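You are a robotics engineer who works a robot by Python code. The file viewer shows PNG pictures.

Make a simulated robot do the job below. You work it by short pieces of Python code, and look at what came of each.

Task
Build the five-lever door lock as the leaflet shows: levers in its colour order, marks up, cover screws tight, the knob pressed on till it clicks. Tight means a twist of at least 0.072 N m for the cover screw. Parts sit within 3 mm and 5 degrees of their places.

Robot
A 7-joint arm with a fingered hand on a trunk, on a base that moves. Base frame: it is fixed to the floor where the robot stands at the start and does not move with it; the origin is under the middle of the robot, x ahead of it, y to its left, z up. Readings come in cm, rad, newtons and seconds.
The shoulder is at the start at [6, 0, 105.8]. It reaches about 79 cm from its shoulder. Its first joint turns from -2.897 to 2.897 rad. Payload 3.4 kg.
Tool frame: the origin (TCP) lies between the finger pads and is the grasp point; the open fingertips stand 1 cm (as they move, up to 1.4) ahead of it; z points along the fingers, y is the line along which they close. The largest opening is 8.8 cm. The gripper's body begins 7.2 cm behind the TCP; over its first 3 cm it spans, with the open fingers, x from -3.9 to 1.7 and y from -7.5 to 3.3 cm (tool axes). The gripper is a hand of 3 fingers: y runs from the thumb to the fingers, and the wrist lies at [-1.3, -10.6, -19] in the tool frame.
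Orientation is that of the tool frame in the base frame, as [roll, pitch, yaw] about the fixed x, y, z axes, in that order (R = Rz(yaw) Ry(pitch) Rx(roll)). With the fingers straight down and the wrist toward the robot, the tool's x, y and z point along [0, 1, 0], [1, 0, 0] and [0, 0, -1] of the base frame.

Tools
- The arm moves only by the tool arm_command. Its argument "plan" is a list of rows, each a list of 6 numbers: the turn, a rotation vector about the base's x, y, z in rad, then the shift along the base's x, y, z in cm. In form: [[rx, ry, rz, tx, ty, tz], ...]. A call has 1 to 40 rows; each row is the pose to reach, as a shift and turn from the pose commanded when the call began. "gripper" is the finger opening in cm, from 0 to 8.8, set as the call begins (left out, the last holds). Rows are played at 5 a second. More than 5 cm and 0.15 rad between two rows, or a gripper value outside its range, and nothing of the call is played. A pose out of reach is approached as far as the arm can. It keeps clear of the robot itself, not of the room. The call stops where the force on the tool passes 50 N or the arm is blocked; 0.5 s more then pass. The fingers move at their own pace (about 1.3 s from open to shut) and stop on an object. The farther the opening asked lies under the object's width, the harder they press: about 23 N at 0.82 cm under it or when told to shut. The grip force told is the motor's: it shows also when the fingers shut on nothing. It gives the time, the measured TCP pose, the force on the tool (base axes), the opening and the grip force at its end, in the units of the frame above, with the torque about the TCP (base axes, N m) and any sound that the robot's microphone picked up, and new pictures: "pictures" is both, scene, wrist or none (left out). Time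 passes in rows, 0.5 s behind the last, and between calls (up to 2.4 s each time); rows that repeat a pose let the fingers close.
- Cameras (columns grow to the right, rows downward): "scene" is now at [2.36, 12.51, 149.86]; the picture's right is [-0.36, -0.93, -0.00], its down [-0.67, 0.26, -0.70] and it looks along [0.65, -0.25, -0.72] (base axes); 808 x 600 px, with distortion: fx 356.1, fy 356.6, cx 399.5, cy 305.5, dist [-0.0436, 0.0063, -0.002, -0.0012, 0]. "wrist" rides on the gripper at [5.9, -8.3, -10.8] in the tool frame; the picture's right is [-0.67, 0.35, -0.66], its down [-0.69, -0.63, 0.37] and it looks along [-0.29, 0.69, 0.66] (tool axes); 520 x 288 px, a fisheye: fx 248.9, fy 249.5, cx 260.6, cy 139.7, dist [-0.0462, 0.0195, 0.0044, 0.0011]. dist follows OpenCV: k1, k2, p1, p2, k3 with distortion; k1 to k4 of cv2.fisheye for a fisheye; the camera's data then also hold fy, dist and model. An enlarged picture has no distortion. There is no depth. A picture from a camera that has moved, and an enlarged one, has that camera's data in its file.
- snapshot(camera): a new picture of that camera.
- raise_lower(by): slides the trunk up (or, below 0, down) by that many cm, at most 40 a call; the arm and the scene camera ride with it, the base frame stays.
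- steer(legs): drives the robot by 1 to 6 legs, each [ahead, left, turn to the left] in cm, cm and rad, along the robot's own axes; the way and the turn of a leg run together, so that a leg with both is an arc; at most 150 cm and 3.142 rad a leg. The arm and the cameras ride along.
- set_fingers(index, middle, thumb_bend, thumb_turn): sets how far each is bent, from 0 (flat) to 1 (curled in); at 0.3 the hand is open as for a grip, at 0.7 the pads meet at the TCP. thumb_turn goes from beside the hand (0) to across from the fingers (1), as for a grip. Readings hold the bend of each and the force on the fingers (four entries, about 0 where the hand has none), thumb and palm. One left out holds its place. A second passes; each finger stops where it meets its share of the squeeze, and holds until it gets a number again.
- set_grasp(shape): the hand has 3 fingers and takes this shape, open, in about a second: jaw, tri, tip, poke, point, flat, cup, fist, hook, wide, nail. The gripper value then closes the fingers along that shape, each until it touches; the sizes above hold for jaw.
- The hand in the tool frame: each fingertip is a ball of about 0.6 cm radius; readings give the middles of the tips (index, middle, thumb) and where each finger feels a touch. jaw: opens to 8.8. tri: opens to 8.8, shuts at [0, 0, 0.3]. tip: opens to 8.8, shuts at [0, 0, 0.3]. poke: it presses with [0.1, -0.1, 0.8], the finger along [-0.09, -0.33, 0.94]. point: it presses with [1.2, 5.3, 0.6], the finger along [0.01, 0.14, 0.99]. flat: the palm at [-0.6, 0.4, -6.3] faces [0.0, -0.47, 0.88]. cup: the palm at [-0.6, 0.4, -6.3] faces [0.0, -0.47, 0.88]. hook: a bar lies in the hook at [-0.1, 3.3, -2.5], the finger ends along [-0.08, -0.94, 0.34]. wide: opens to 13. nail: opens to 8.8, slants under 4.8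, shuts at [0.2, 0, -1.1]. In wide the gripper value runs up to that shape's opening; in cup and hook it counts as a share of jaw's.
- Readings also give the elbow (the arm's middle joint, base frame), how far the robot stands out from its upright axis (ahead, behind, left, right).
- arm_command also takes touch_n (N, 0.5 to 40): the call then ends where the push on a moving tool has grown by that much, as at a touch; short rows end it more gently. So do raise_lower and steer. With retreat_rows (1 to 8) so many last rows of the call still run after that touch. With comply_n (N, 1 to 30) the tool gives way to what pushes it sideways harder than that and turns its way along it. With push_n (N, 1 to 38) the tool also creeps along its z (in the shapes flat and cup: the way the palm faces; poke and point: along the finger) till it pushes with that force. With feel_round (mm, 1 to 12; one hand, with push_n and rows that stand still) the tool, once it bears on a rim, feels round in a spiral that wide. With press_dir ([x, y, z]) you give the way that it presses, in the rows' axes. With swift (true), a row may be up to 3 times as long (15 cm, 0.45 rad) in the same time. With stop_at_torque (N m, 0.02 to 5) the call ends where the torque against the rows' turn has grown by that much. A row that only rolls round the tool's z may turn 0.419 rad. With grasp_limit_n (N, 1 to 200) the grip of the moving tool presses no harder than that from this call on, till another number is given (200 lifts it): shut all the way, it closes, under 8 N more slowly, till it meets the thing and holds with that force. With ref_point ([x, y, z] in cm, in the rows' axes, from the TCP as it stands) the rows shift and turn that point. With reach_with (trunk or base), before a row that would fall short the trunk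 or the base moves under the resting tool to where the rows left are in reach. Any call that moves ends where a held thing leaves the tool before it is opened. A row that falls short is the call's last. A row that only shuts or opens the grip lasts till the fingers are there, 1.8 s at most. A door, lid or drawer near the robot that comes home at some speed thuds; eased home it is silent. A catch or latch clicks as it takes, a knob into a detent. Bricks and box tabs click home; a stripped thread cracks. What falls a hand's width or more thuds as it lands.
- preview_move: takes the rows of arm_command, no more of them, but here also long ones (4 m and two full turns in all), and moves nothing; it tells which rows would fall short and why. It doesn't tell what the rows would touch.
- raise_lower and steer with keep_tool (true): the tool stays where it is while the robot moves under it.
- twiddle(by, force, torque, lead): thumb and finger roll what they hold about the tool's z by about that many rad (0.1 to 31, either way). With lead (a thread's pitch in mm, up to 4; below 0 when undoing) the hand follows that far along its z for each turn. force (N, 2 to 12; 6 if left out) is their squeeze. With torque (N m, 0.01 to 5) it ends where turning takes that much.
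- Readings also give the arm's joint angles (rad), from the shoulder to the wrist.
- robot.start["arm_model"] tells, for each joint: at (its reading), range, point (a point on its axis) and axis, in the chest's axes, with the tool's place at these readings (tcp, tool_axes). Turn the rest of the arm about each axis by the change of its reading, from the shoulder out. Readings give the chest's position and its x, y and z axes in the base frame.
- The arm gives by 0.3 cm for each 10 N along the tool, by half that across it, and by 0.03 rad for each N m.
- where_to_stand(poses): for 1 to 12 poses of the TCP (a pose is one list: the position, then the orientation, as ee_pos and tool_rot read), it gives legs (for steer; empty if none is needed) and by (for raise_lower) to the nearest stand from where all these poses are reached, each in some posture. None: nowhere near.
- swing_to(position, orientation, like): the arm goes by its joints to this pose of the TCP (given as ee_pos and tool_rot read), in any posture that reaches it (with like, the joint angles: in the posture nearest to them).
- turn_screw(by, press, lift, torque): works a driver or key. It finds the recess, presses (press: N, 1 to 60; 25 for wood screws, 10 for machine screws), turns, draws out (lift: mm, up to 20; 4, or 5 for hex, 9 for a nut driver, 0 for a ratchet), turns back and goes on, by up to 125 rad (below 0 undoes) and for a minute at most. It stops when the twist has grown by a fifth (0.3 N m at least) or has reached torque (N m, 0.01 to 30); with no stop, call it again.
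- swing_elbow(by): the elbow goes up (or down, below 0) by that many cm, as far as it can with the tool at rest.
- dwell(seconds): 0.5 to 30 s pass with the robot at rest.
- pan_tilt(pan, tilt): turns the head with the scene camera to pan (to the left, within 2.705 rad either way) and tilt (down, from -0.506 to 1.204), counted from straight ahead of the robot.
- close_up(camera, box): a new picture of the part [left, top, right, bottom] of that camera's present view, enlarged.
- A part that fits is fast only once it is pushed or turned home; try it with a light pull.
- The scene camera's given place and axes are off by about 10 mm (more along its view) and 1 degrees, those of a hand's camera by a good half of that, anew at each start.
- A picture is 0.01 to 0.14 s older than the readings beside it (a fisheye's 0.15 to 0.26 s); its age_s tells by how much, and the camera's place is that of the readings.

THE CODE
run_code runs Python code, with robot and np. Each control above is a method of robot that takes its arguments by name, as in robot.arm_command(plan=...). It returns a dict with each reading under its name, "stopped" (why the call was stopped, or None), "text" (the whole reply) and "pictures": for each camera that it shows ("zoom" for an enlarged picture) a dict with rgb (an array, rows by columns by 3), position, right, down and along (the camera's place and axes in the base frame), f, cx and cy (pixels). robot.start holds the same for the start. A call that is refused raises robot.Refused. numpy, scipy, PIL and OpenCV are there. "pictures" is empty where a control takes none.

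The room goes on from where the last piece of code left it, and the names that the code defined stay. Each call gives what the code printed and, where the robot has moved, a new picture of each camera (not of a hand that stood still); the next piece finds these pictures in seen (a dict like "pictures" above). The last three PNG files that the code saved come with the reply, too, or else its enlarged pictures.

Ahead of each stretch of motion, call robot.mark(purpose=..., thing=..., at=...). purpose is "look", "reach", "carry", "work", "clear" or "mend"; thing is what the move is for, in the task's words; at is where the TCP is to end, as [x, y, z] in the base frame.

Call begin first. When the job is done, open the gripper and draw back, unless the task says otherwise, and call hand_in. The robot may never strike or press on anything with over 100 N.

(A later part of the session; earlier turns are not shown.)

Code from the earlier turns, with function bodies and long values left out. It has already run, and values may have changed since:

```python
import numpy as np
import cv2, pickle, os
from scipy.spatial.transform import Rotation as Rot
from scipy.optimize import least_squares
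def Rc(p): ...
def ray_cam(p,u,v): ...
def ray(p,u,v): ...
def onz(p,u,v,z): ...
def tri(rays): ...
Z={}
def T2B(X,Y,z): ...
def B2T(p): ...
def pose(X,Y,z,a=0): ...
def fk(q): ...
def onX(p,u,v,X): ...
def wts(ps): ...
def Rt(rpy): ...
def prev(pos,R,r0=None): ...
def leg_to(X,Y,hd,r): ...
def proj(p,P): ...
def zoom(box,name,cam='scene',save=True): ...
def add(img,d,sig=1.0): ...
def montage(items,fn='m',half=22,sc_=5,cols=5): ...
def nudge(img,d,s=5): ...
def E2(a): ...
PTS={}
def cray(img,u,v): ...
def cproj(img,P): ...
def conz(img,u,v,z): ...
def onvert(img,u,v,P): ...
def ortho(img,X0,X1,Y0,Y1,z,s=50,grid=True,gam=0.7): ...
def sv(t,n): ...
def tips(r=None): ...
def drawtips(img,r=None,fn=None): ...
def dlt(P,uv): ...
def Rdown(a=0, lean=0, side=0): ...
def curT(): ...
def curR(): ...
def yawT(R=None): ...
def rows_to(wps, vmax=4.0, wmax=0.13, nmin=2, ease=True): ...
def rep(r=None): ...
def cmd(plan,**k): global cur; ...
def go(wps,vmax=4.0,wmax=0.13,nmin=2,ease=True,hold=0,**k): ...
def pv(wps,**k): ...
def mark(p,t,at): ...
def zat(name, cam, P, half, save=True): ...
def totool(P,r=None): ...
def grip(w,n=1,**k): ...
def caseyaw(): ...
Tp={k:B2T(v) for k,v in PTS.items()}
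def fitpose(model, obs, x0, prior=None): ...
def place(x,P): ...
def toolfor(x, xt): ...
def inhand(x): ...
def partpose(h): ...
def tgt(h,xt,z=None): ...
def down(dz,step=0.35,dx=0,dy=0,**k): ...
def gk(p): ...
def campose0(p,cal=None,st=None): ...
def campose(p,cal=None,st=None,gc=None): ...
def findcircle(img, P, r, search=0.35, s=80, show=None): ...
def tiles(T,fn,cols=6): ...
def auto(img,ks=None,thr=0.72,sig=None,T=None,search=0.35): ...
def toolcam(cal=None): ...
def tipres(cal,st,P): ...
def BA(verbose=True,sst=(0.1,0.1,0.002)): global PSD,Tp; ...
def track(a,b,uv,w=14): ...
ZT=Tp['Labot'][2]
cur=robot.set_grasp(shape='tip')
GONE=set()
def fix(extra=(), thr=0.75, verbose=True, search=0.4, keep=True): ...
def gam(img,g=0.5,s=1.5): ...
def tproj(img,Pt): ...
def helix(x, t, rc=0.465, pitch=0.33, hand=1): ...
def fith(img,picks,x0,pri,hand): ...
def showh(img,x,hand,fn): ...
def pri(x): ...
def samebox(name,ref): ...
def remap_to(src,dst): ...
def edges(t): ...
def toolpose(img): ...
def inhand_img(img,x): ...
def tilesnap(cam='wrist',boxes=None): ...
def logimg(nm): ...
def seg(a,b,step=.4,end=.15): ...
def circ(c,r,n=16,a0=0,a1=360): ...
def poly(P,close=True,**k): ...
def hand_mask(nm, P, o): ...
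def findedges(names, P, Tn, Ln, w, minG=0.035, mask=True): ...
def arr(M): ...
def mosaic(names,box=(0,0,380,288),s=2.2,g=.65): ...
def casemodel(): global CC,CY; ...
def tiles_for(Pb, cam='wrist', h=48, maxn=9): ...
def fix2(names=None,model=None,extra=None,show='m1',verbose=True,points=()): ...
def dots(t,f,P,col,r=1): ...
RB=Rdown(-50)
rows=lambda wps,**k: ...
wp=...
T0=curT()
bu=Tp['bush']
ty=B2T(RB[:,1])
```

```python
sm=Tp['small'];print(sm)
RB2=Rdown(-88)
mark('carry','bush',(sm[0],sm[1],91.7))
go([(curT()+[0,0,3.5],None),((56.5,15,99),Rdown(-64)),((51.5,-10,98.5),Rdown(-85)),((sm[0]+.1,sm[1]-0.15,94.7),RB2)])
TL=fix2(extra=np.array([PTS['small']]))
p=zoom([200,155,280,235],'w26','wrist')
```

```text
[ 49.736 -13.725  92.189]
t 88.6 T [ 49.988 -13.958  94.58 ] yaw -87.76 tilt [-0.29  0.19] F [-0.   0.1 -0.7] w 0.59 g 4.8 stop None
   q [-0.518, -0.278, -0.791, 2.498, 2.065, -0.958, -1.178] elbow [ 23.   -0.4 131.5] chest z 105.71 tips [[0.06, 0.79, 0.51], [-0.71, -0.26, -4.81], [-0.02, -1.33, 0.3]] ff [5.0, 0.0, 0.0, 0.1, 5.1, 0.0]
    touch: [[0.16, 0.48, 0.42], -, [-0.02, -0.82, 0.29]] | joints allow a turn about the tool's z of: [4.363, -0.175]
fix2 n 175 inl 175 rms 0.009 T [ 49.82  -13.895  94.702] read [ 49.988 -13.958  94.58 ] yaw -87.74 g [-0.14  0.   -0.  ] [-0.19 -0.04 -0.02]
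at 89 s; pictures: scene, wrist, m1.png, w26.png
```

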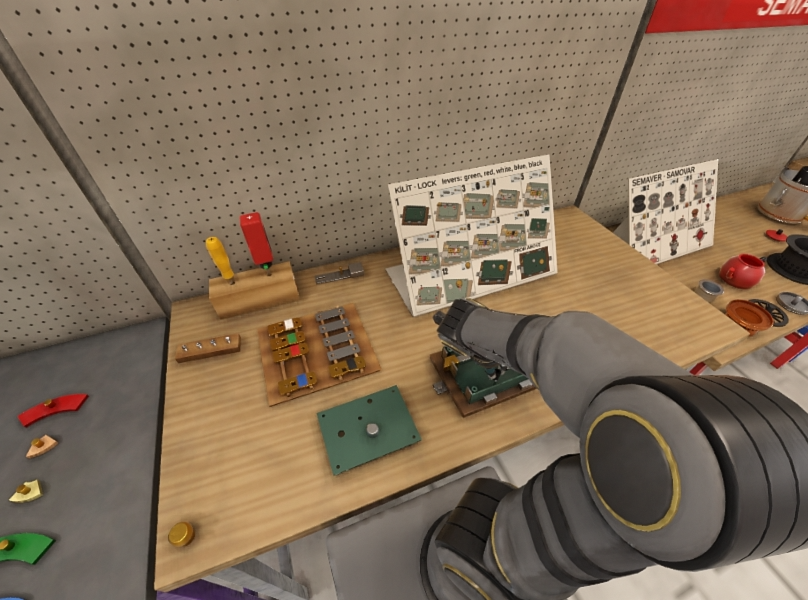

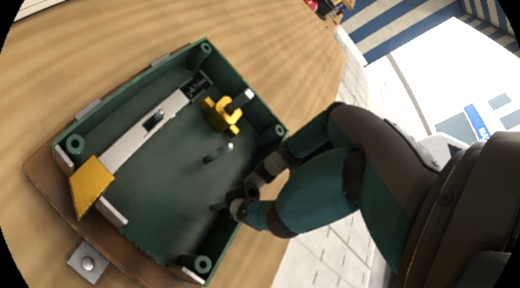

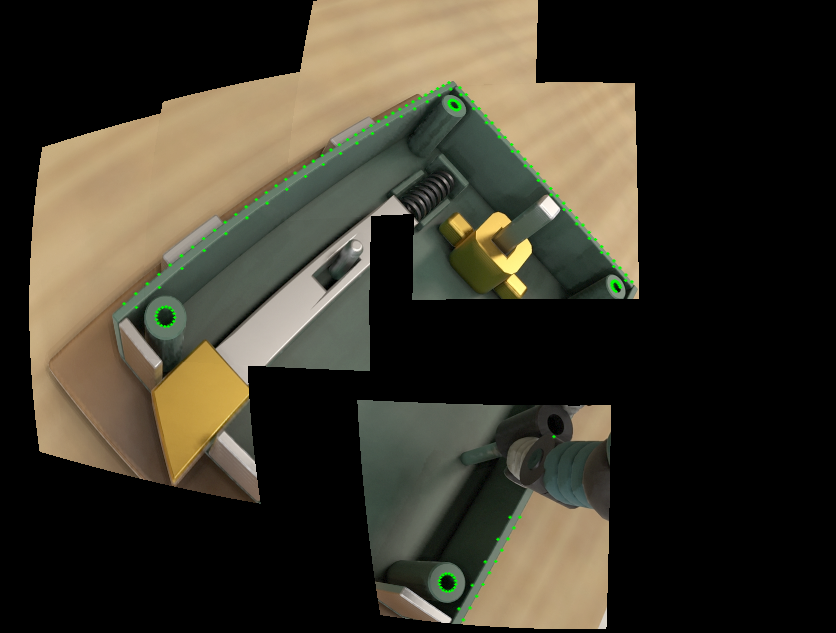

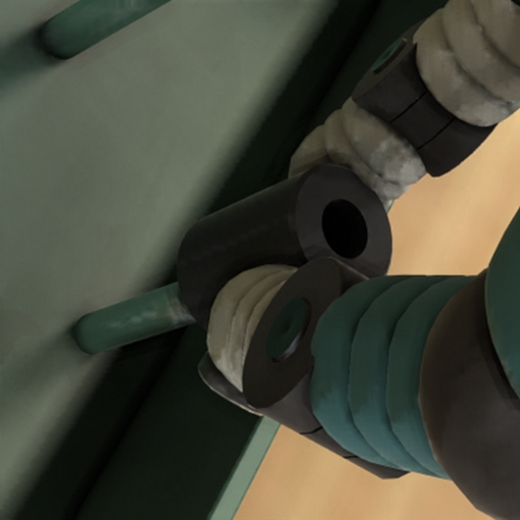

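```python
def fitpart(names,model,x0,prior,ws=(.2,.1,.05),show='m2',box=None,s=None,sig=.025,minG=.035,mask=True,verbose=True,extra=None):
    x0=np.array(x0,float);x=x0.copy()
    for w in ws:
        M=model(x) if callable(model) else model;Pm,Tm,Ln=arr(M)
        def world(x):
            A=Rot.from_euler('xyz',x[3:],degrees=True).as_matrix();return T2B(*(Pm@A.T+x[:3]).T).T,T2B(*(Tm@A.T).T).T
        P,Tn=world(x);E_=[]
        for cam in('wrist','scene'):
            nn=[n for n in names if Z[n]['cam']==cam]
            if nn: E_+=findedges(nn,P,Tn,Ln,w,minG,mask)
        I=np.array([e[0] for e in E_]);rs=[cray(e[1],e[2],e[3]) for e in E_];O=np.array([r[0] for r in rs]);D=np.array([r[1] for r in rs])
        def res(x):
            P,Tn=world(x);n=np.cross(D,Tn[I]);n/=np.linalg.norm(n,axis=1)[:,None]
            return np.r_[((P[I]-O)*n).sum(1)/sig,(x-x0)/np.array(prior),extra(x) if extra else []]
        r=least_squares(res,x,loss='cauchy',f_scale=1.2 if w<.15 else 2.5);x=r.x
    e=r.fun[:len(I)]*sig;ok=np.abs(e)<.04;sd=np.sqrt(np.diag(np.linalg.inv(r.jac.T@r.jac)))
    if verbose: print('part',x,'sd',sd.round(2),'n',len(I),'inl',ok.sum(),'rms %.3f'%e[ok].std())
    if show:
        P,Tn=world(x);out=[]
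        for cam in('wrist','scene'):
            nn=[n for n in names if Z[n]['cam']==cam]
            if not nn: continue
            t,f=mosaic(nn,(0,0,8,8),1);u=f(P);lo=np.maximum(u.min(0)-8,0);hi=np.minimum(u.max(0)+8,(520,288) if cam=='wrist' else (808,600));ss=min(760/(hi[0]-lo[0]),(700 if len({Z[n]['cam'] for n in names})==1 else 450)/(hi[1]-lo[1]),9)
            t,f=mosaic(nn,(*lo,*hi),ss);c=np.array([Z[q[1]]['cam']==cam for q in E_]);dots(t,f,P,(90,90,255),.8);dots(t,f,P[I[ok&c]],(0,255,0),1.2);dots(t,f,P[I[~ok&c]],(255,0,0),1.2);out.append(t)
        Wd=max(t.shape[1] for t in out);sv(np.vstack([np.pad(t,((0,0),(0,Wd-t.shape[1]),(0,0))) for t in out]),show)
    return x
def camin(x,img):
    o=B2T(campose(Z[img])[0]);return Rot.from_euler('xyz',x[3:],degrees=True).inv().apply(o-x[:3])
def cylmodel(img,r,h,rh,rt=None):
    def m(x):
        c=camin(x,img);a=np.degrees(np.arctan2(c[1],c[0]));b=np.degrees(np.arccos(r/np.hypot(*c[:2])));M=circ((0,0,h),rh,20)+circ((0,0,h-.02),rt or r-.015,12,a+b+10,a+360-b-10)+circ((0,0,0.03),r-.01,14,a-b+8,a+b-8)
        for s in(1,-1): q=r*np.array([np.cos(np.radians(a+s*b)),np.sin(np.radians(a+s*b)),0]);M+=seg(q+[0,0,.1],q+[0,0,h-.1],step=.15)
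        return M
    return m
for hb in (1.9,2.0):
  for rb in (.66,.68,.70):
    print(hb,rb,end=' ');x24=fitpart(['w24'],cylmodel('w24',rb,hb,.3),[bu[0],bu[1],ZT,0,0,0],[.2,.2,.1,.2,.2,.01],mask=False,show=None)
```

```text
1.9 0.66 part [53.367 39.861 88.66   1.785  0.05   0.   ] sd [0.01 0.05 0.09 0.75 0.19 0.01] n 65 inl 65 rms 0.010
1.9 0.68 part [53.382 39.635 88.327  2.602  0.061  0.   ] sd [0.01 0.05 0.09 0.79 0.19 0.01] n 66 inl 66 rms 0.011
1.9 0.7 part [53.395 39.449 88.058  3.079  0.043  0.   ] sd [0.01 0.04 0.07 0.79 0.19 0.01] n 66 inl 63 rms 0.010
2.0 0.66 part [53.372 39.736 88.468  0.031  0.065  0.   ] sd [0.01 0.05 0.07 0.2  0.2  0.01] n 66 inl 65 rms 0.010
2.0 0.68 part [53.385 39.533 88.189  0.1    0.052  0.   ] sd [0.01 0.05 0.07 0.24 0.19 0.01] n 66 inl 66 rms 0.010
2.0 0.7 part [53.395 39.382 87.983  0.113  0.024 -0.   ] sd [0.01 0.04 0.06 0.26 0.18 0.01] n 66 inl 63 rms 0.010
at 89 s; pictures: none, as the robot has not moved
```

```python
x25=fitpart(['w25'],cylmodel('w25',.7,2.0,.305),[bu[0],bu[1],ZT,0,0,0],[.2,.2,.03,1,1,.01],show=None)
hB=inhand_img('w25',x25);x=partpose(hB);print(hB[0],x)
xb=fitpart(['w26'],cylmodel('w26',.7,2.0,.305),x,[.2,.2,.08,6,6,.01],minG=.02)
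print('pin',Tp['small'])
```

```text
part [53.402 39.447 88.033  0.072 -2.4    0.   ] sd [0.02 0.03 0.03 0.58 0.71 0.01] n 50 inl 49 rms 0.015
[ 0.077 -0.111  1.814] [ 49.883 -13.781  92.888  -0.182  -2.144 -37.547]
part [ 49.905 -13.699  92.873   2.519   2.251 -37.547] sd [0.03 0.05 0.06 0.79 0.53 0.01] n 50 inl 50 rms 0.012
pin [ 49.736 -13.725  92.189]
at 89 s; pictures: m2.png
```

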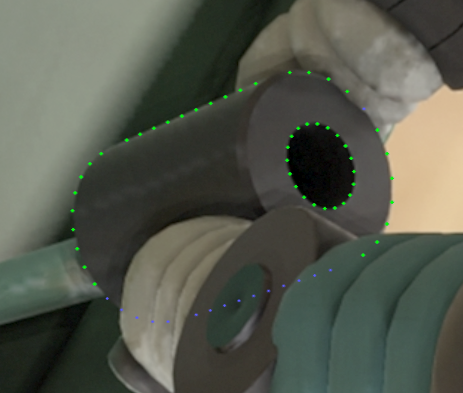

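```python
hB=inhand(xb);xt=np.array([sm[0]-.02,sm[1],0,0,0,xb[5]])
wp=[tgt(hB,xt,z) for z in(92.65,92.3,89.7)]
rows_=rows_to(wp[:1],vmax=.15,wmax=.02,ease=False);last=rows_[-1]
rows_+=[last[:5]+[last[5]-z] for z in(.15,.35,.55,.8,1.1,1.5,1.9,2.3,2.6,2.8,3.0)]
cmd(rows_,touch_n=2.5)
TL=fix2(show=None);print(partpose(hB))
p=zoom([200,155,280,235],'w27','wrist')
```

```text
t 92.3 T [ 49.87  -13.853  91.43 ] yaw -87.82 tilt [-0.04 -3.47] F [-0.4 -1.1  2. ] w 0.6 g 5.3 stop stopped in row 14: the force on the tool changed by as much as was asked; the commanded pose now lies on the row's line, as far along as the tool got
   q [-0.515, -0.124, -0.78, 2.555, 1.974, -0.836, -0.988] elbow [ 26.4   1.6 131.8] chest z 105.7 tips [[0.06, 0.79, 0.51], [-0.71, -0.26, -4.81], [-0.11, -1.31, 0.19]] ff [5.7, 0.0, 0.1, 0.0, 5.2, 0.0]
    touch: [[0.1, 0.49, 0.37], -, [-0.07, -0.77, 0.33]] | joints allow a turn about the tool's z of: [4.363, 0.0] | stopped in row 14: the force on the tool changed by as much as was asked; the commanded pose now lies on the row's line, as far along as the tool got
fix2 n 172 inl 169 rms 0.009 T [ 49.726 -13.796  91.527] read [ 49.87  -13.853  91.43 ] yaw -87.72 g [-0.16 -0.05  0.17] [ 0.01  0.01 -0.08]
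[ 49.819 -13.712  89.69   -0.134  -0.077 -37.557]
at 92 s; pictures: scene, wrist, w27.png
```

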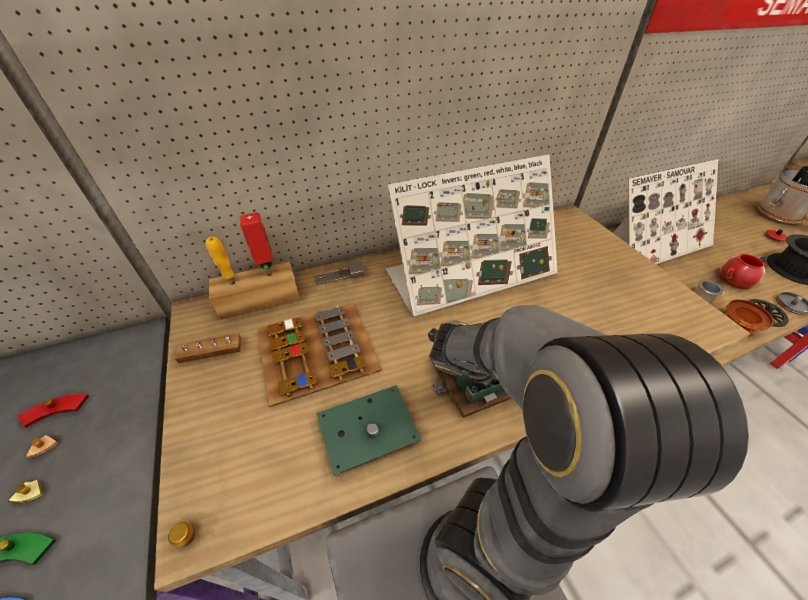

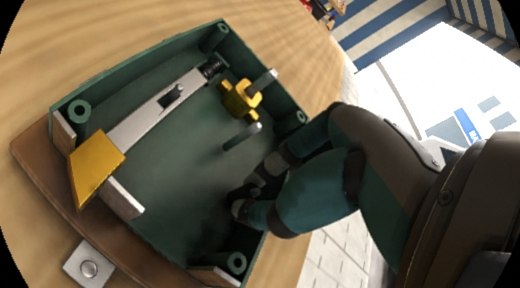

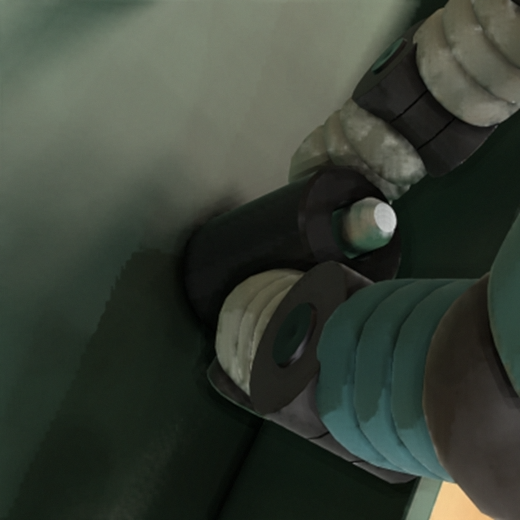

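```python
BP={'stT':((409,220),(294,260)),'stB':((422,307),(272,307)),'hFL':((541,291),(296,345)),'hFR':((700,260),(362,425)),'hBR':((664,155),(425,401)),'hBL':((505,185),(358,324)),'tF':((103,421),(96,150)),'tB':((84,326),(160,139)),'hFRb':((707,323),(349,452))}
for n,(a,b) in BP.items():
    x,e=tri([cray('s1_bolt',*a),cray('w1_bolt',*b)]);print(n,B2T(x),np.round(e,2))
sv(np.vstack([ortho('s1_bolt',91.5,97.5,-2,12,ZT+h,s=57) for h in(.4,1.8)]),'o1')
hc=np.array([94.4,0.5,ZT+1.35])
for s in (40,45):
    Rp=Rdown(-94.6,0,s);Rq=Rdown(90,0,s);print(s,B2T(Rp[:,2]))
    pl=[(curT()+[0,0,6],curR()),((70,-3,101),Rdown(-92,0,20)),(hc+[-3,0,6],Rp),(hc,Rp),(hc+[-2,0,6],Rp),((78,2,100),Rdown(-70,0,s)),((66,0,101),Rdown(-30,0,s)),((60,-4,101),Rdown(15,0,s)),((55,-7,100),Rdown(60,0,s)),((52.4,-7.9,97),Rq),((52.4,-7.9,91.4),Rq)]
    print(robot.preview_move(plan=rows(pl))['text'])
```

```text
stT [94.988  4.541 90.751] [0.04 0.04]
stB [95.208  4.526 88.243] [0. 0.]
hFL [93.055  2.367 89.657] [0.03 0.03]
hFR [92.799 -1.023 89.582] [0.07 0.07]
hBR [96.394 -1.346 89.651] [0.05 0.05]
hBL [96.578  2.132 89.707] [0.07 0.07]
tF [94.046 11.612 88.307] [0.03 0.03]
tB [97.117 11.345 88.341] [0.03 0.03]
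hFRb [92.972 -1.061 87.873] [0.07 0.07]
40 [ 0.641 -0.052 -0.766]
every row is in reach
fingertips at the last pose, as now bent (base frame): [[48.9, -19.3, 91.1], [52.5, -21.2, 94.6], [48.7, -21.4, 91.1]]
45 [ 0.705 -0.057 -0.707]
every row is in reach
fingertips at the last pose, as now bent (base frame): [[48.9, -19.2, 91.1], [52.7, -21.3, 94.2], [48.6, -21.4, 91.1]]
at 92 s; pictures: scene, wrist, o1.png
```

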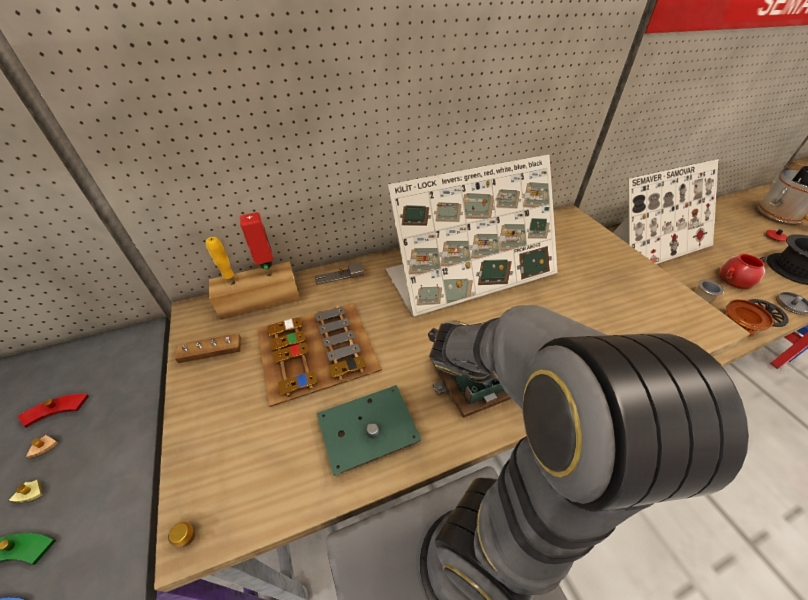

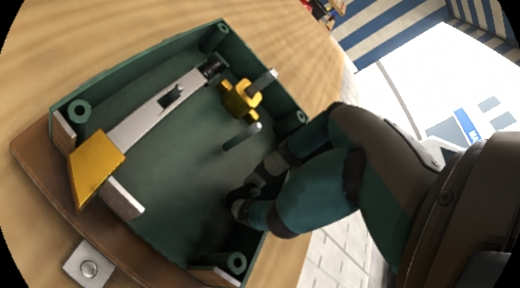

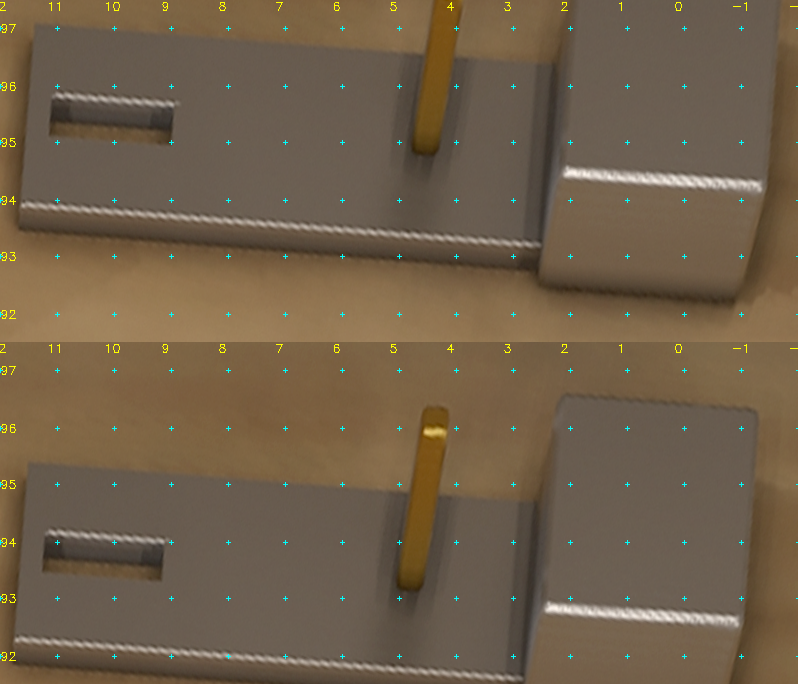

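```python
mark('clear','bush',curT()+[0.2,0,5])
cmd([[0,0,0,0,0,0.05],[0,0,0,0,0,0.1],[0,0,0,0,0,0.6],[0,0,0,0.1,0,2],[0,0,0,0.3,0,4]],gripper=2.2)
hc=np.array([94.6,0.57,ZT+1.3]);Rp=Rdown(-94.4,0,40);zp=B2T(Rp[:,2]);gB=hc-0.3*zp
mark('reach','bolt',gB)
wp=[((54,-9,99.5),Rdown(-89,0,6)),((68,2,101),Rdown(-92,0,25)),((84,1.5,98.5),Rp),(gB-4.5*zp,Rp)]
pv(wp)
go(wp,gripper=4.5)
v=fix()
p=zat('w28','wrist',hc+[0,2,0],70)
p=zat('s28','scene',hc+[-2,2,2],45)
```

```text
t 94.8 T [ 50.05  -13.706  95.45 ] yaw -87.82 tilt [-0.04 -3.47] F [-0.4  0.4 -0.1] w 2.41 g 0.0 stop None
   q [-0.508, -0.286, -0.731, 2.506, 2.025, -1.009, -1.119] elbow [ 22.9  -0.3 131.6] chest z 105.71 tips [[0.03, 1.69, 0.32], [-0.87, -0.35, -4.04], [-0.05, -1.82, 0.27]] ff [0.0, 0.0, 0.0, 0.0, 0.0, 0.0]
    joints allow a turn about the tool's z of: [4.189, -0.175]
16 every row is in reach
fingertips at the last pose, as now bent (base frame): [[88.8, -22.6, 92.9], [86.1, -19.7, 95.6], [89.8, -19.3, 92.8]]
t 99.2 T [91.509  0.693 93.04 ] yaw -93.89 tilt [36.72 -2.76] F [-0.5 -0.5 -0.2] w 4.39 g 0.1 stop None
   q [-0.339, 1.054, -0.37, 0.965, 2.456, -0.845, -0.656] elbow [ 49.1  10.8 115.7] chest z 105.74 tips [[-0.06, 2.83, 0.26], [-0.87, -0.35, -4.04], [-0.05, -2.85, 0.32]] ff [0.0, 0.1, 0.0, 0.0, 0.1, 0.0]
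    joints allow a turn about the tool's z of: [0.349, -0.698]
fix [] T [91.467  0.785 92.995] read [91.509  0.693 93.04 ] yaw -93.86 sd [0.06 0.08 0.07]
at 99 s; pictures: scene, wrist, w28.png, s28.png
```

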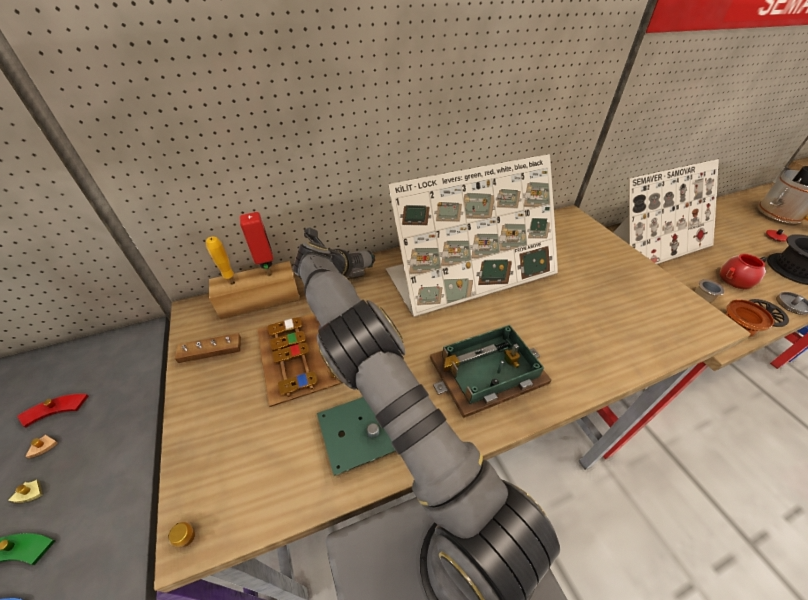

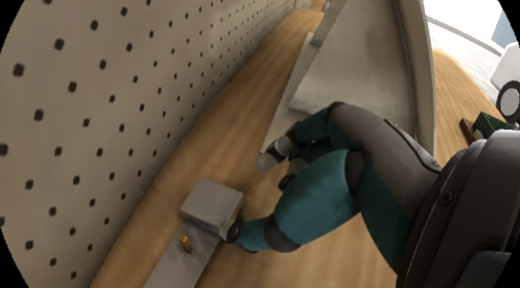

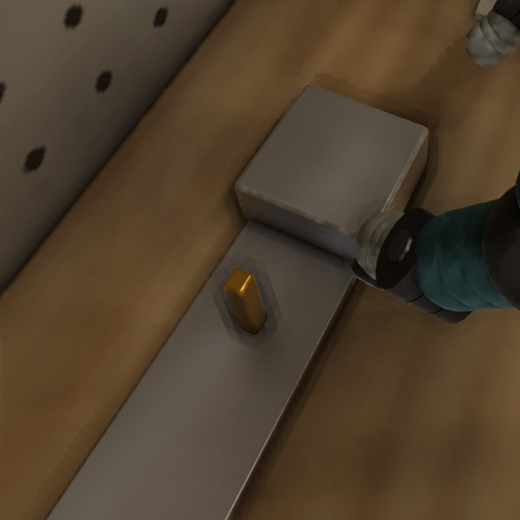

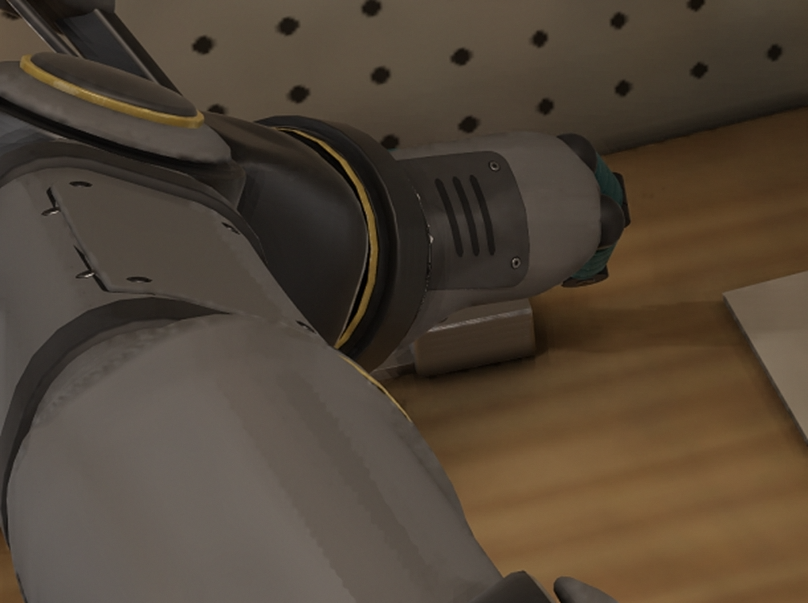

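```python
def boxedges(lo,hi,c,step=.35,rnd=.025):
    lo=np.array(lo,float);hi=np.array(hi,float);M=[]
    for ax in range(3):
        a,b=[i for i in range(3) if i!=ax]
        for sa in(0,1):
            for sb in(0,1):
                p=lo.copy();p[a]=(hi if sa else lo)[a];p[b]=(hi if sb else lo)[b];fa=(c[a]-p[a])*(1 if sa else -1)>0;fb=(c[b]-p[b])*(1 if sb else -1)>0
                if not(fa or fb): continue
                p[a]-=rnd*(1 if sa else -1);p[b]-=rnd*(1 if sb else -1);q=p.copy();q[ax]=hi[ax]
                if hi[ax]-lo[ax]>.42: M+=seg(p,q,step=step,end=min(.2,(hi[ax]-lo[ax])/2.5))
    return M
def hidden(p,c,boxes):
    d=c-p;D=np.linalg.norm(d);d/=D
    for lo,hi in boxes:
        lo=np.array(lo)+.05;hi=np.array(hi)-.05;t1=(lo-p)/d;t2=(hi-p)/d;a=np.minimum(t1,t2).max();b=np.maximum(t1,t2).min()
        if b>max(a,0): return True
    return False
BD=dict(hw=1.8,hl=3.4,hh=1.8,pw=1.6,pl=9.2,ph=.4,sy=2.2,sw=.23,sh=2.9,s0=6.65,s1=8.8,sl=.35)
def boltboxes(D): return [((-D['hw'],0,0),(D['hw'],D['hl'],D['hh'])),((-D['pw'],-D['pl'],0),(D['pw'],0,D['ph'])),((-D['sw'],-D['sy']-D['sw'],D['ph']),(D['sw'],-D['sy']+D['sw'],D['sh']))]
def boltmodel(img,D=None,occ=()):
    def m(x):
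        D_=D or BD;c=camin(x,img);B=boltboxes(D_);M=[]
        for lo,hi in B: M+=boxedges(lo,hi,c)
        M+=poly([(-D_['sl'],-D_['s0'],D_['ph']),(D_['sl'],-D_['s0'],D_['ph']),(D_['sl'],-D_['s1'],D_['ph']),(-D_['sl'],-D_['s1'],D_['ph'])],step=.25)
        return [e for e in M if not hidden(e[0],c,B)]
    return m
x0=[94.7,2.25,ZT,0,0,180-4.4]
xs=[fitpart([i],boltmodel(i),x0,[.3,.3,.02,.05,.05,2],show=s,mask=(i=='w28')) for i,s in(('s1_bolt','m1'),('w1_bolt','m3'),('w28','m2'))]
```

```text
part [ 94.14    2.43   88.6     0.044   0.928 175.545] sd [0.07 0.01 0.06 0.09 0.15 0.12] n 202 inl 192 rms 0.015
part [ 93.426   1.753  89.063   0.83    0.036 174.401] sd [0.11 0.04 0.09 0.15 0.08 0.18] n 180 inl 164 rms 0.014
part [ 94.608   2.414  88.576   0.016  -0.016 175.232] sd [0.01 0.02 0.03 0.05 0.05 0.11] n 116 inl 94 rms 0.017
at 99 s; pictures: m1.png, m3.png, m2.png
```

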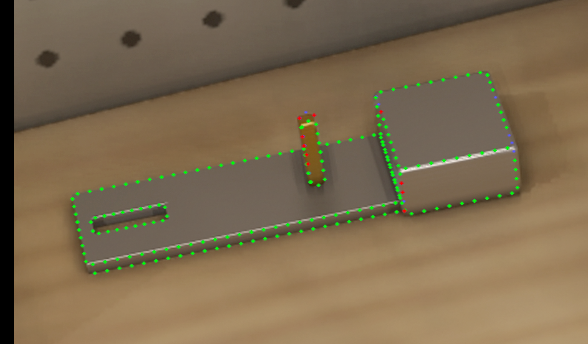

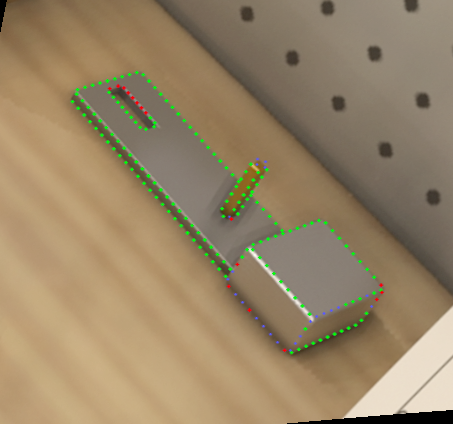

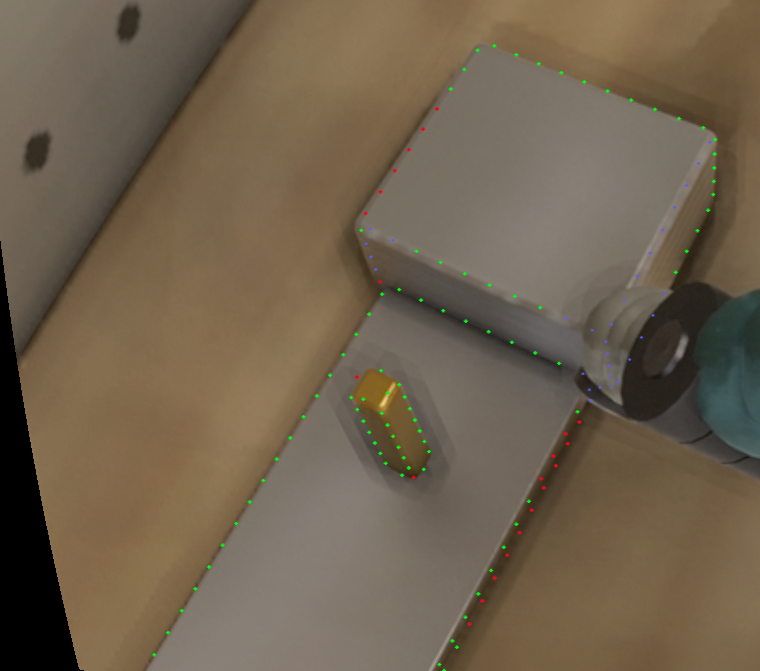

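```python
def rob(r,c): return np.sign(r)*c*np.sqrt(np.log1p((r/c)**2))
def fitpart(names,model,x0,prior,ws=(.2,.1,.05),show='m2',sig=.025,minG=.035,mask=True,verbose=True,extra=None,D=None,free=(),dsig=.15,start=None):
    # model(x,img,D) -> edge samples in the part's frame, for the view of img
    x0=np.array(x0,float);x=x0.copy() if start is None else np.array(start,float);D=dict(D or {});D0=dict(D);G={}
    for n in names: G.setdefault(gk(Z[n]),[]).append(n)
    def world(x,Pm,Tm):
        A=Rot.from_euler('xyz',x[3:],degrees=True).as_matrix();return T2B(*(Pm@A.T+x[:3]).T).T,T2B(*(Tm@A.T).T).T
    for w in ws:
        PM=[];TM=[];dP=[];O=[];Dr=[];info=[]
        for g,nn in G.items():
            Pm,Tm,Ln=arr(model(x,nn[0],D));P,Tn=world(x,Pm,Tm);E_=findedges(nn,P,Tn,Ln,w,minG,mask);I=np.array([e[0] for e in E_],int)
            d=np.zeros((len(I),3,len(free)))
            for j,k in enumerate(free):
                for h in(1e-5,-1e-5):
                    D2=dict(D);D2[k]+=h;P2=arr(model(x,nn[0],D2))[0]
                    if len(P2)==len(Pm): d[:,:,j]=(P2-Pm)[I]/h;break
            rs=[cray(e[1],e[2],e[3]) for e in E_];PM+=list(Pm[I]);TM+=list(Tm[I]);dP+=list(d);O+=[r[0] for r in rs];Dr+=[r[1] for r in rs];info.append((nn,Pm,Tm,I))
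        PM,TM,dP,O,Dr=map(np.array,(PM,TM,dP,O,Dr));dcur=np.array([D[k]-D0[k] for k in free])
        def eres(y):
            P,Tn=world(y[:6],PM+(dP@y[6:] if len(free) else 0),TM);n=np.cross(Dr,Tn);n/=np.linalg.norm(n,axis=1)[:,None];return ((P-O)*n).sum(1)
        def res(y): return np.r_[rob(eres(y)/sig,1.2 if w<.15 else 2.5),(y[:6]-x0)/np.array(prior),(y[6:]+dcur)/dsig,extra(y[:6]) if extra else []]
        r=least_squares(res,np.r_[x,np.zeros(len(free))]);x=r.x[:6]
        for j,k in enumerate(free): D[k]+=r.x[6+j]
    e=eres(r.x);ok=np.abs(e)<.04;sd=np.sqrt(np.diag(np.linalg.inv(r.jac.T@r.jac)))
    if verbose: print('part',x,'sd',sd[:6].round(2),'n',len(e),'inl',ok.sum(),'rms %.3f'%e[ok].std(),{k:round(float(D[k]),3) for k in free})
    if show:
        out=[];j0=0
        for nn,Pm,Tm,I in info:
            P,_=world(x,Pm,Tm);o_=ok[j0:j0+len(I)];j0+=len(I);cam=Z[nn[0]]['cam']
            t,f=mosaic(nn,(0,0,8,8),1);u=f(P);lo=np.maximum(u.min(0)-6,0);hi=np.minimum(u.max(0)+6,(520,288) if cam=='wrist' else (808,600))
            if np.any(hi-lo<4): continue
            ss=min(700/(hi[0]-lo[0]),(640 if len(G)==1 else 420)/(hi[1]-lo[1]),9)
            t,f=mosaic(nn,(*lo,*hi),ss);dots(t,f,P,(90,90,255),.8);dots(t,f,P[I[o_]],(0,255,0),1.2);dots(t,f,P[I[~o_]],(255,0,0),1.2);out.append(t)
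        Wd=max(t.shape[1] for t in out);sv(np.vstack([np.pad(t,((0,0),(0,Wd-t.shape[1]),(0,0))) for t in out]),show)
    return (x,D) if free else x
def boltm(x,img,D): return boltmodel(img,D)(x)
xs,BD1=fitpart(['s1_bolt'],boltm,[94.7,2.3,ZT,0,0,175.5],[.3,.3,.005,.02,.02,2],D=BD,free=list(BD),show='m1')
Z['w28']['tips']=cur['fingertips']
xw,BD2=fitpart(['w28'],boltm,[94.7,2.3,ZT,0,0,175.5],[.3,.3,.06,.1,.1,2],D=BD1,free=['hw','hl','hh','pw','sy','sw','sh'],dsig=.05,show='m2')
```

```text
part [ 94.78    2.304  88.043   0.003   0.    175.569] sd [0.01 0.01 0.   0.02 0.02 0.07] n 206 inl 198 rms 0.011 {'hw': 1.837, 'hl': 3.534, 'hh': 1.807, 'pw': 1.649, 'pl': 9.277, 'ph': 0.407, 'sy': 2.266, 'sw': 0.25, 'sh': 2.827, 's0': 6.698, 's1': 8.847, 'sl': 0.327}
part [ 94.792   2.285  88.059   0.008   0.02  175.432] sd [0.02 0.02 0.06 0.1  0.1  0.09] n 115 inl 109 rms 0.011 {'hw': 1.896, 'hl': 3.595, 'hh': 1.82, 'pw': 1.625, 'sy': 2.187, 'sw': 0.236, 'sh': 2.823}
at 99 s; pictures: m1.png, m2.png
```

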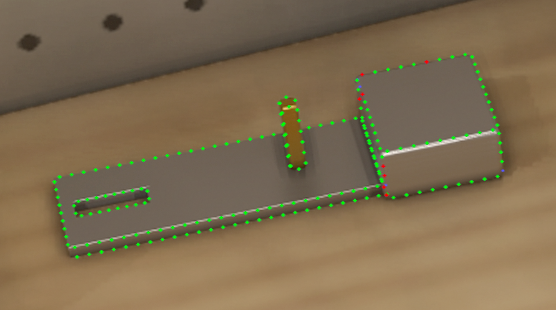

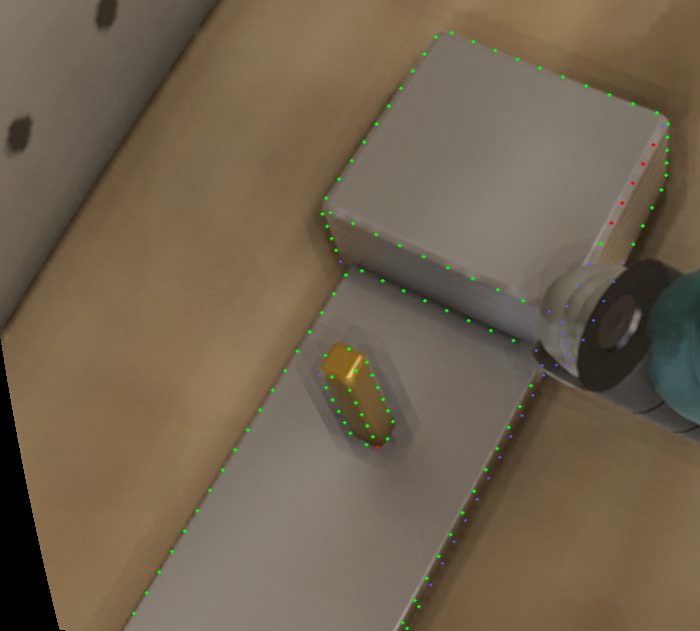

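```python
BD=dict(hw=1.88,hl=3.58,hh=1.81,pw=1.63,pl=9.22,ph=.4,sy=2.2,sw=.24,sh=2.82,s0=6.64,s1=8.8,sl=.34)
hc=place(xw,[0,1.79,1.32]);Rp=Rdown(xw[5]-270,0,40);zp=B2T(Rp[:,2]);gB=hc-0.3*zp+0.05*B2T(Rp[:,1]);print(hc,gB)
go([(gB-1.5*zp,Rp),(gB,Rp)],vmax=1.2,touch_n=4)
v=fix()
p=zoom([165,140,305,288],'w29','wrist');p['tips']=cur['fingertips']
x29=fitpart(['w29'],boltm,xw,[.3,.3,.06,.2,.2,1],D=BD)
print('pinch point in the bolt frame',Rot.from_euler('xyz',x29[3:],degrees=True).inv().apply(curT()+0.3*zp-x29[:3]))
```

```text
[94.649  0.501 89.38 ] [94.453  0.466 89.61 ]
t 101.7 T [94.276  0.533 89.57 ] yaw -94.75 tilt [36.71 -2.84] F [-0.7  0.4 -0.6] w 4.39 g 0.0 stop None
   q [-0.232, 1.319, -0.304, 0.559, 2.492, -0.955, -0.735] elbow [ 51.3   9.1 108.9] chest z 105.74 tips [[-0.06, 2.83, 0.26], [-0.87, -0.35, -4.04], [-0.05, -2.85, 0.32]] ff [0.0, 0.0, 0.0, 0.1, 0.0, 0.1]
    joints allow a turn about the tool's z of: [0.0, -0.873]
fix [] T [94.342  0.563 89.596] read [94.276  0.533 89.57 ] yaw -94.75 sd [0.07 0.06 0.06]
part [ 94.886   2.378  87.923  -0.202   0.055 175.733] sd [0.01 0.02 0.03 0.16 0.16 0.1 ] n 86 inl 76 rms 0.015 {}
pinch point in the bolt frame [0.213 1.846 1.45 ]
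at 102 s; pictures: scene, wrist, w29.png, m2.png
```

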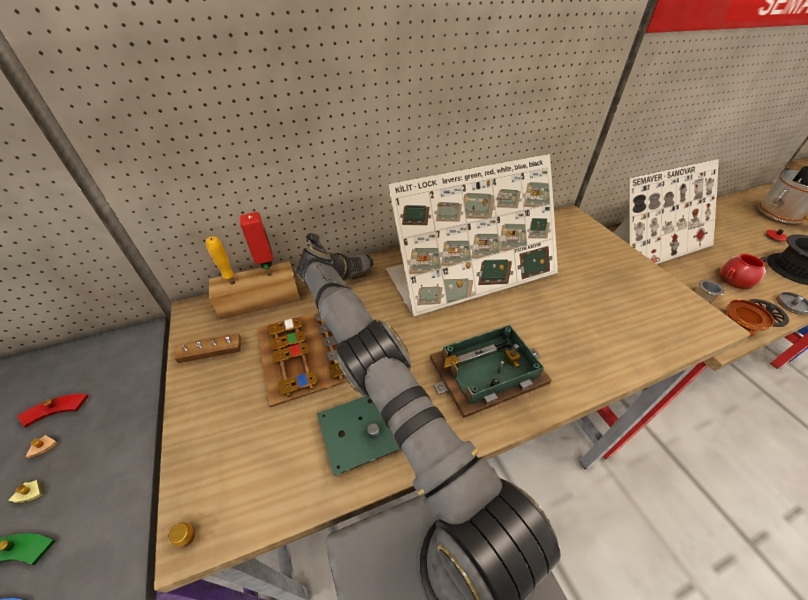

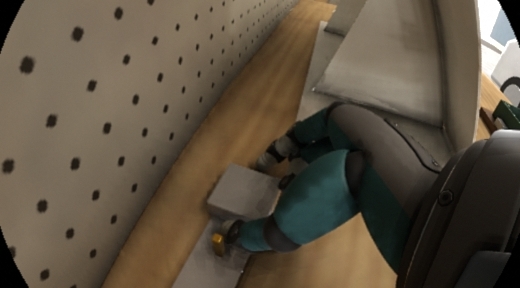

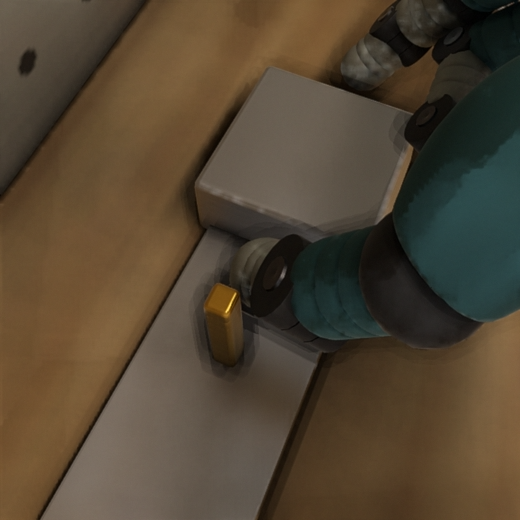

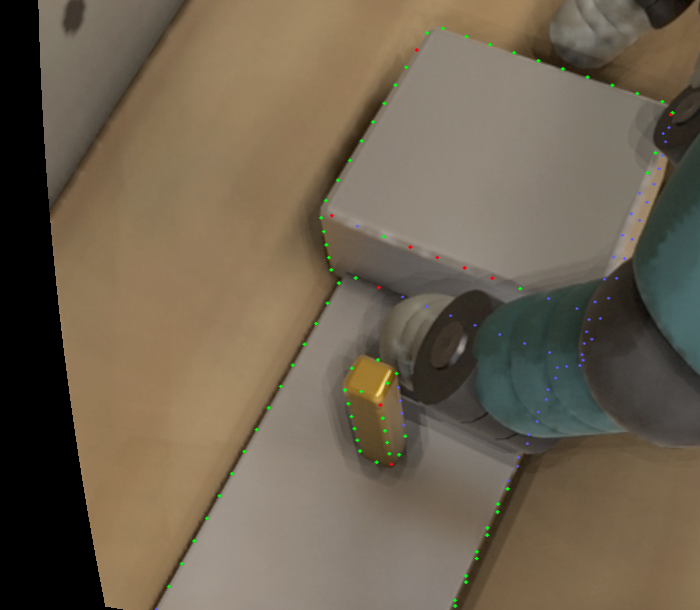

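```python
d=T2B(0.24,0,-0.15)
cmd([[0,0,0,*map(float,d)]]*2)
grip(0.0,grasp_limit_n=22)
mark('carry','bolt',(52.4,-7.9,91.4))
go([(curT()+[-0.3,0,1.2],None),(curT()+[-1.2,0,3],None)],vmax=0.8)
v=fix()
p=zoom([165,140,305,288],'w30','wrist');p['tips']=cur['fingertips']
p=zat('s30','scene',curT()+[0,4,-1],35)
```

```text
t 102.4 T [94.632  0.425 89.41 ] yaw -94.92 tilt [36.8 -2.9] F [-0.   0.5 -0.9] w 4.39 g 0.1 stop None
   q [-0.22, 1.351, -0.297, 0.504, 2.496, -0.974, -0.75] elbow [ 51.7   8.8 108. ] chest z 105.74 tips [[-0.06, 2.83, 0.26], [-0.87, -0.35, -4.04], [-0.05, -2.85, 0.32]] ff [0.0, 0.1, 0.1, 0.0, 0.2, 0.0]
    joints allow a turn about the tool's z of: [0.0, -0.873]
t 103.7 T [94.593  0.415 89.45 ] yaw -95.04 tilt [36.72 -2.8 ] F [0.  0.  0.9] w 3.06 g 21.7 stop None
   q [-0.22, 1.353, -0.295, 0.501, 2.498, -0.974, -0.75] elbow [ 51.3   8.7 108. ] chest z 105.73 tips [[0.33, 2.04, 0.32], [-0.66, -0.31, -4.3], [0.13, -2.2, 0.26]] ff [19.3, 0.1, 0.0, 0.1, 19.4, 0.0]
    mean force: [-0.13, -0.22, 0.09] | touch: [[0.28, 1.87, 0.29], -, [0.09, -1.8, 0.32]] | joints allow a turn about the tool's z of: [0.0, -0.873]
t 105.4 T [93.497  0.477 92.41 ] yaw -94.63 tilt [36.75 -2.95] F [ 0.1  0.2 -1.8] w 2.64 g 21.6 stop None
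   q [-0.26, 1.183, -0.304, 0.726, 2.466, -0.927, -0.719] elbow [ 50.6   9.6 112.7] chest z 105.73 tips [[-0.11, 2.01, 0.28], [-0.71, -0.27, -4.86], [-0.12, -2.22, 0.24]] ff [20.5, 0.0, 0.1, 0.0, 20.5, 0.0]
    touch: [[-0.14, 1.77, 0.28], -, [-0.1, -1.71, 0.21]] | joints allow a turn about the tool's z of: [0.175, -0.698]
fix [] T [93.523  0.527 92.4  ] read [93.497  0.477 92.41 ] yaw -94.71 sd [0.06 0.06 0.06]
at 105 s; pictures: scene, wrist, w30.png, s30.png
```

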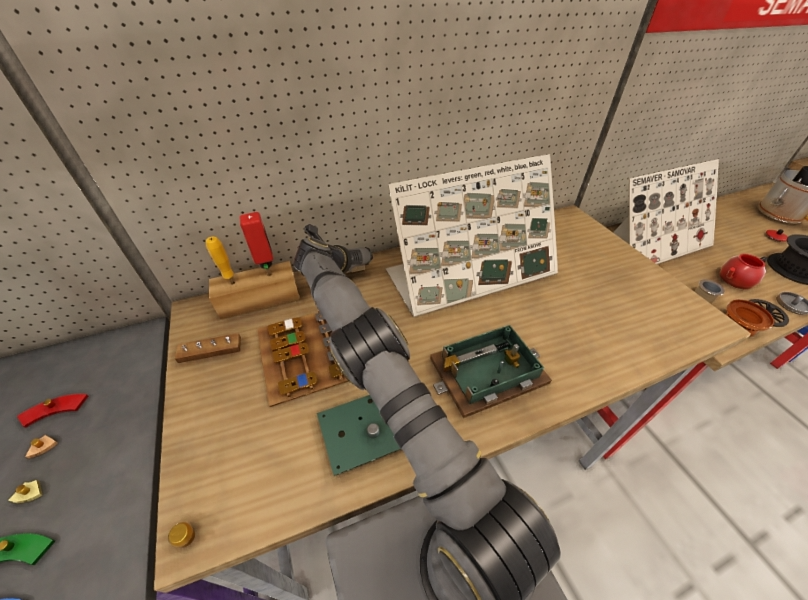

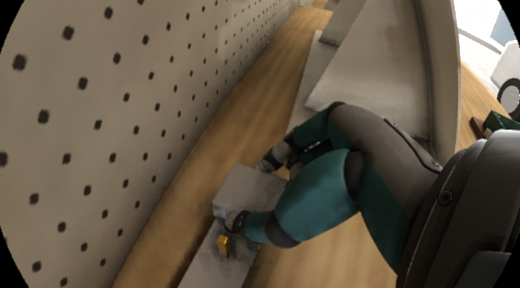

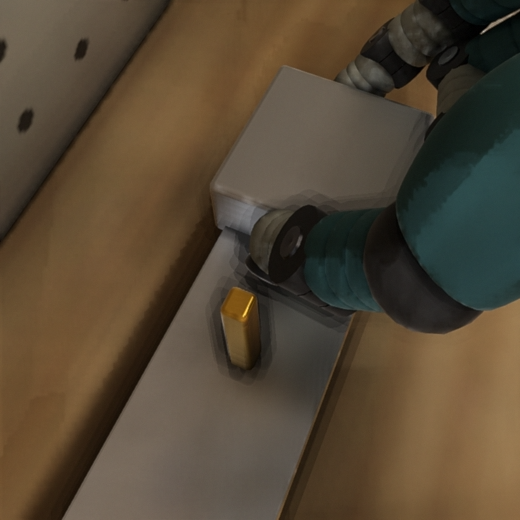

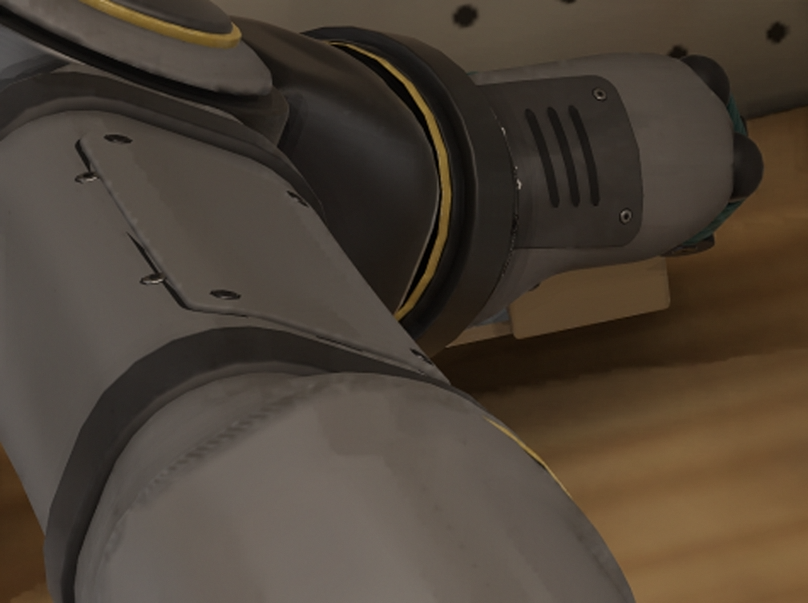

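```python
xg=place(x29,[0,0,0])+[-1.2,0,2.8]
x30=fitpart(['w30'],boltm,[*xg,0,0,175.5],[.4,.4,.3,5,5,3],D=BD,ws=(.35,.2,.1,.05))
hO=inhand(x30)
piv=Tp['piv'];print(piv)
xtB=np.array([piv[0],piv[1]+6.64+0.42,0,0,0,0.0])
pe,Re=tgt(hO,xtB,94.2);print(pe,yawT(Re))
s=40
wp=[((89,1.5,97),None),((78,2,100),Rdown(-70,0,s)),((66,0,101),Rdown(-30,0,s)),((59.5,-4,101),Rdown(15,0,s)),((55,-6.5,100),Rdown(60,0,s)),(pe+[0,0,2],Re),(pe,Re)]
pv(wp,wmax=.125)
```

```text
part [ 93.681   2.387  90.891   0.701  -0.149 175.034] sd [0.01 0.02 0.03 0.3  0.32 0.1 ] n 85 inl 82 rms 0.014 {}
[ 52.404 -16.519  93.426]
[52.403 -7.574 95.686] 89.66771075302495
35 would fall short: row 33 (row 33: the arm would meet the robot's body; short by 0.6 cm and 4.573 rad; another posture of the arm reaches the last pose; with reach_with the robot looks for a place from which the rows are in reach)
fingertips at the last pose, as now bent (base frame): [[49.4, -17.9, 95.5], [52.6, -20.8, 99.1], [48.4, -22.0, 95.5]]
at 105 s; pictures: scene, wrist, m2.png
```

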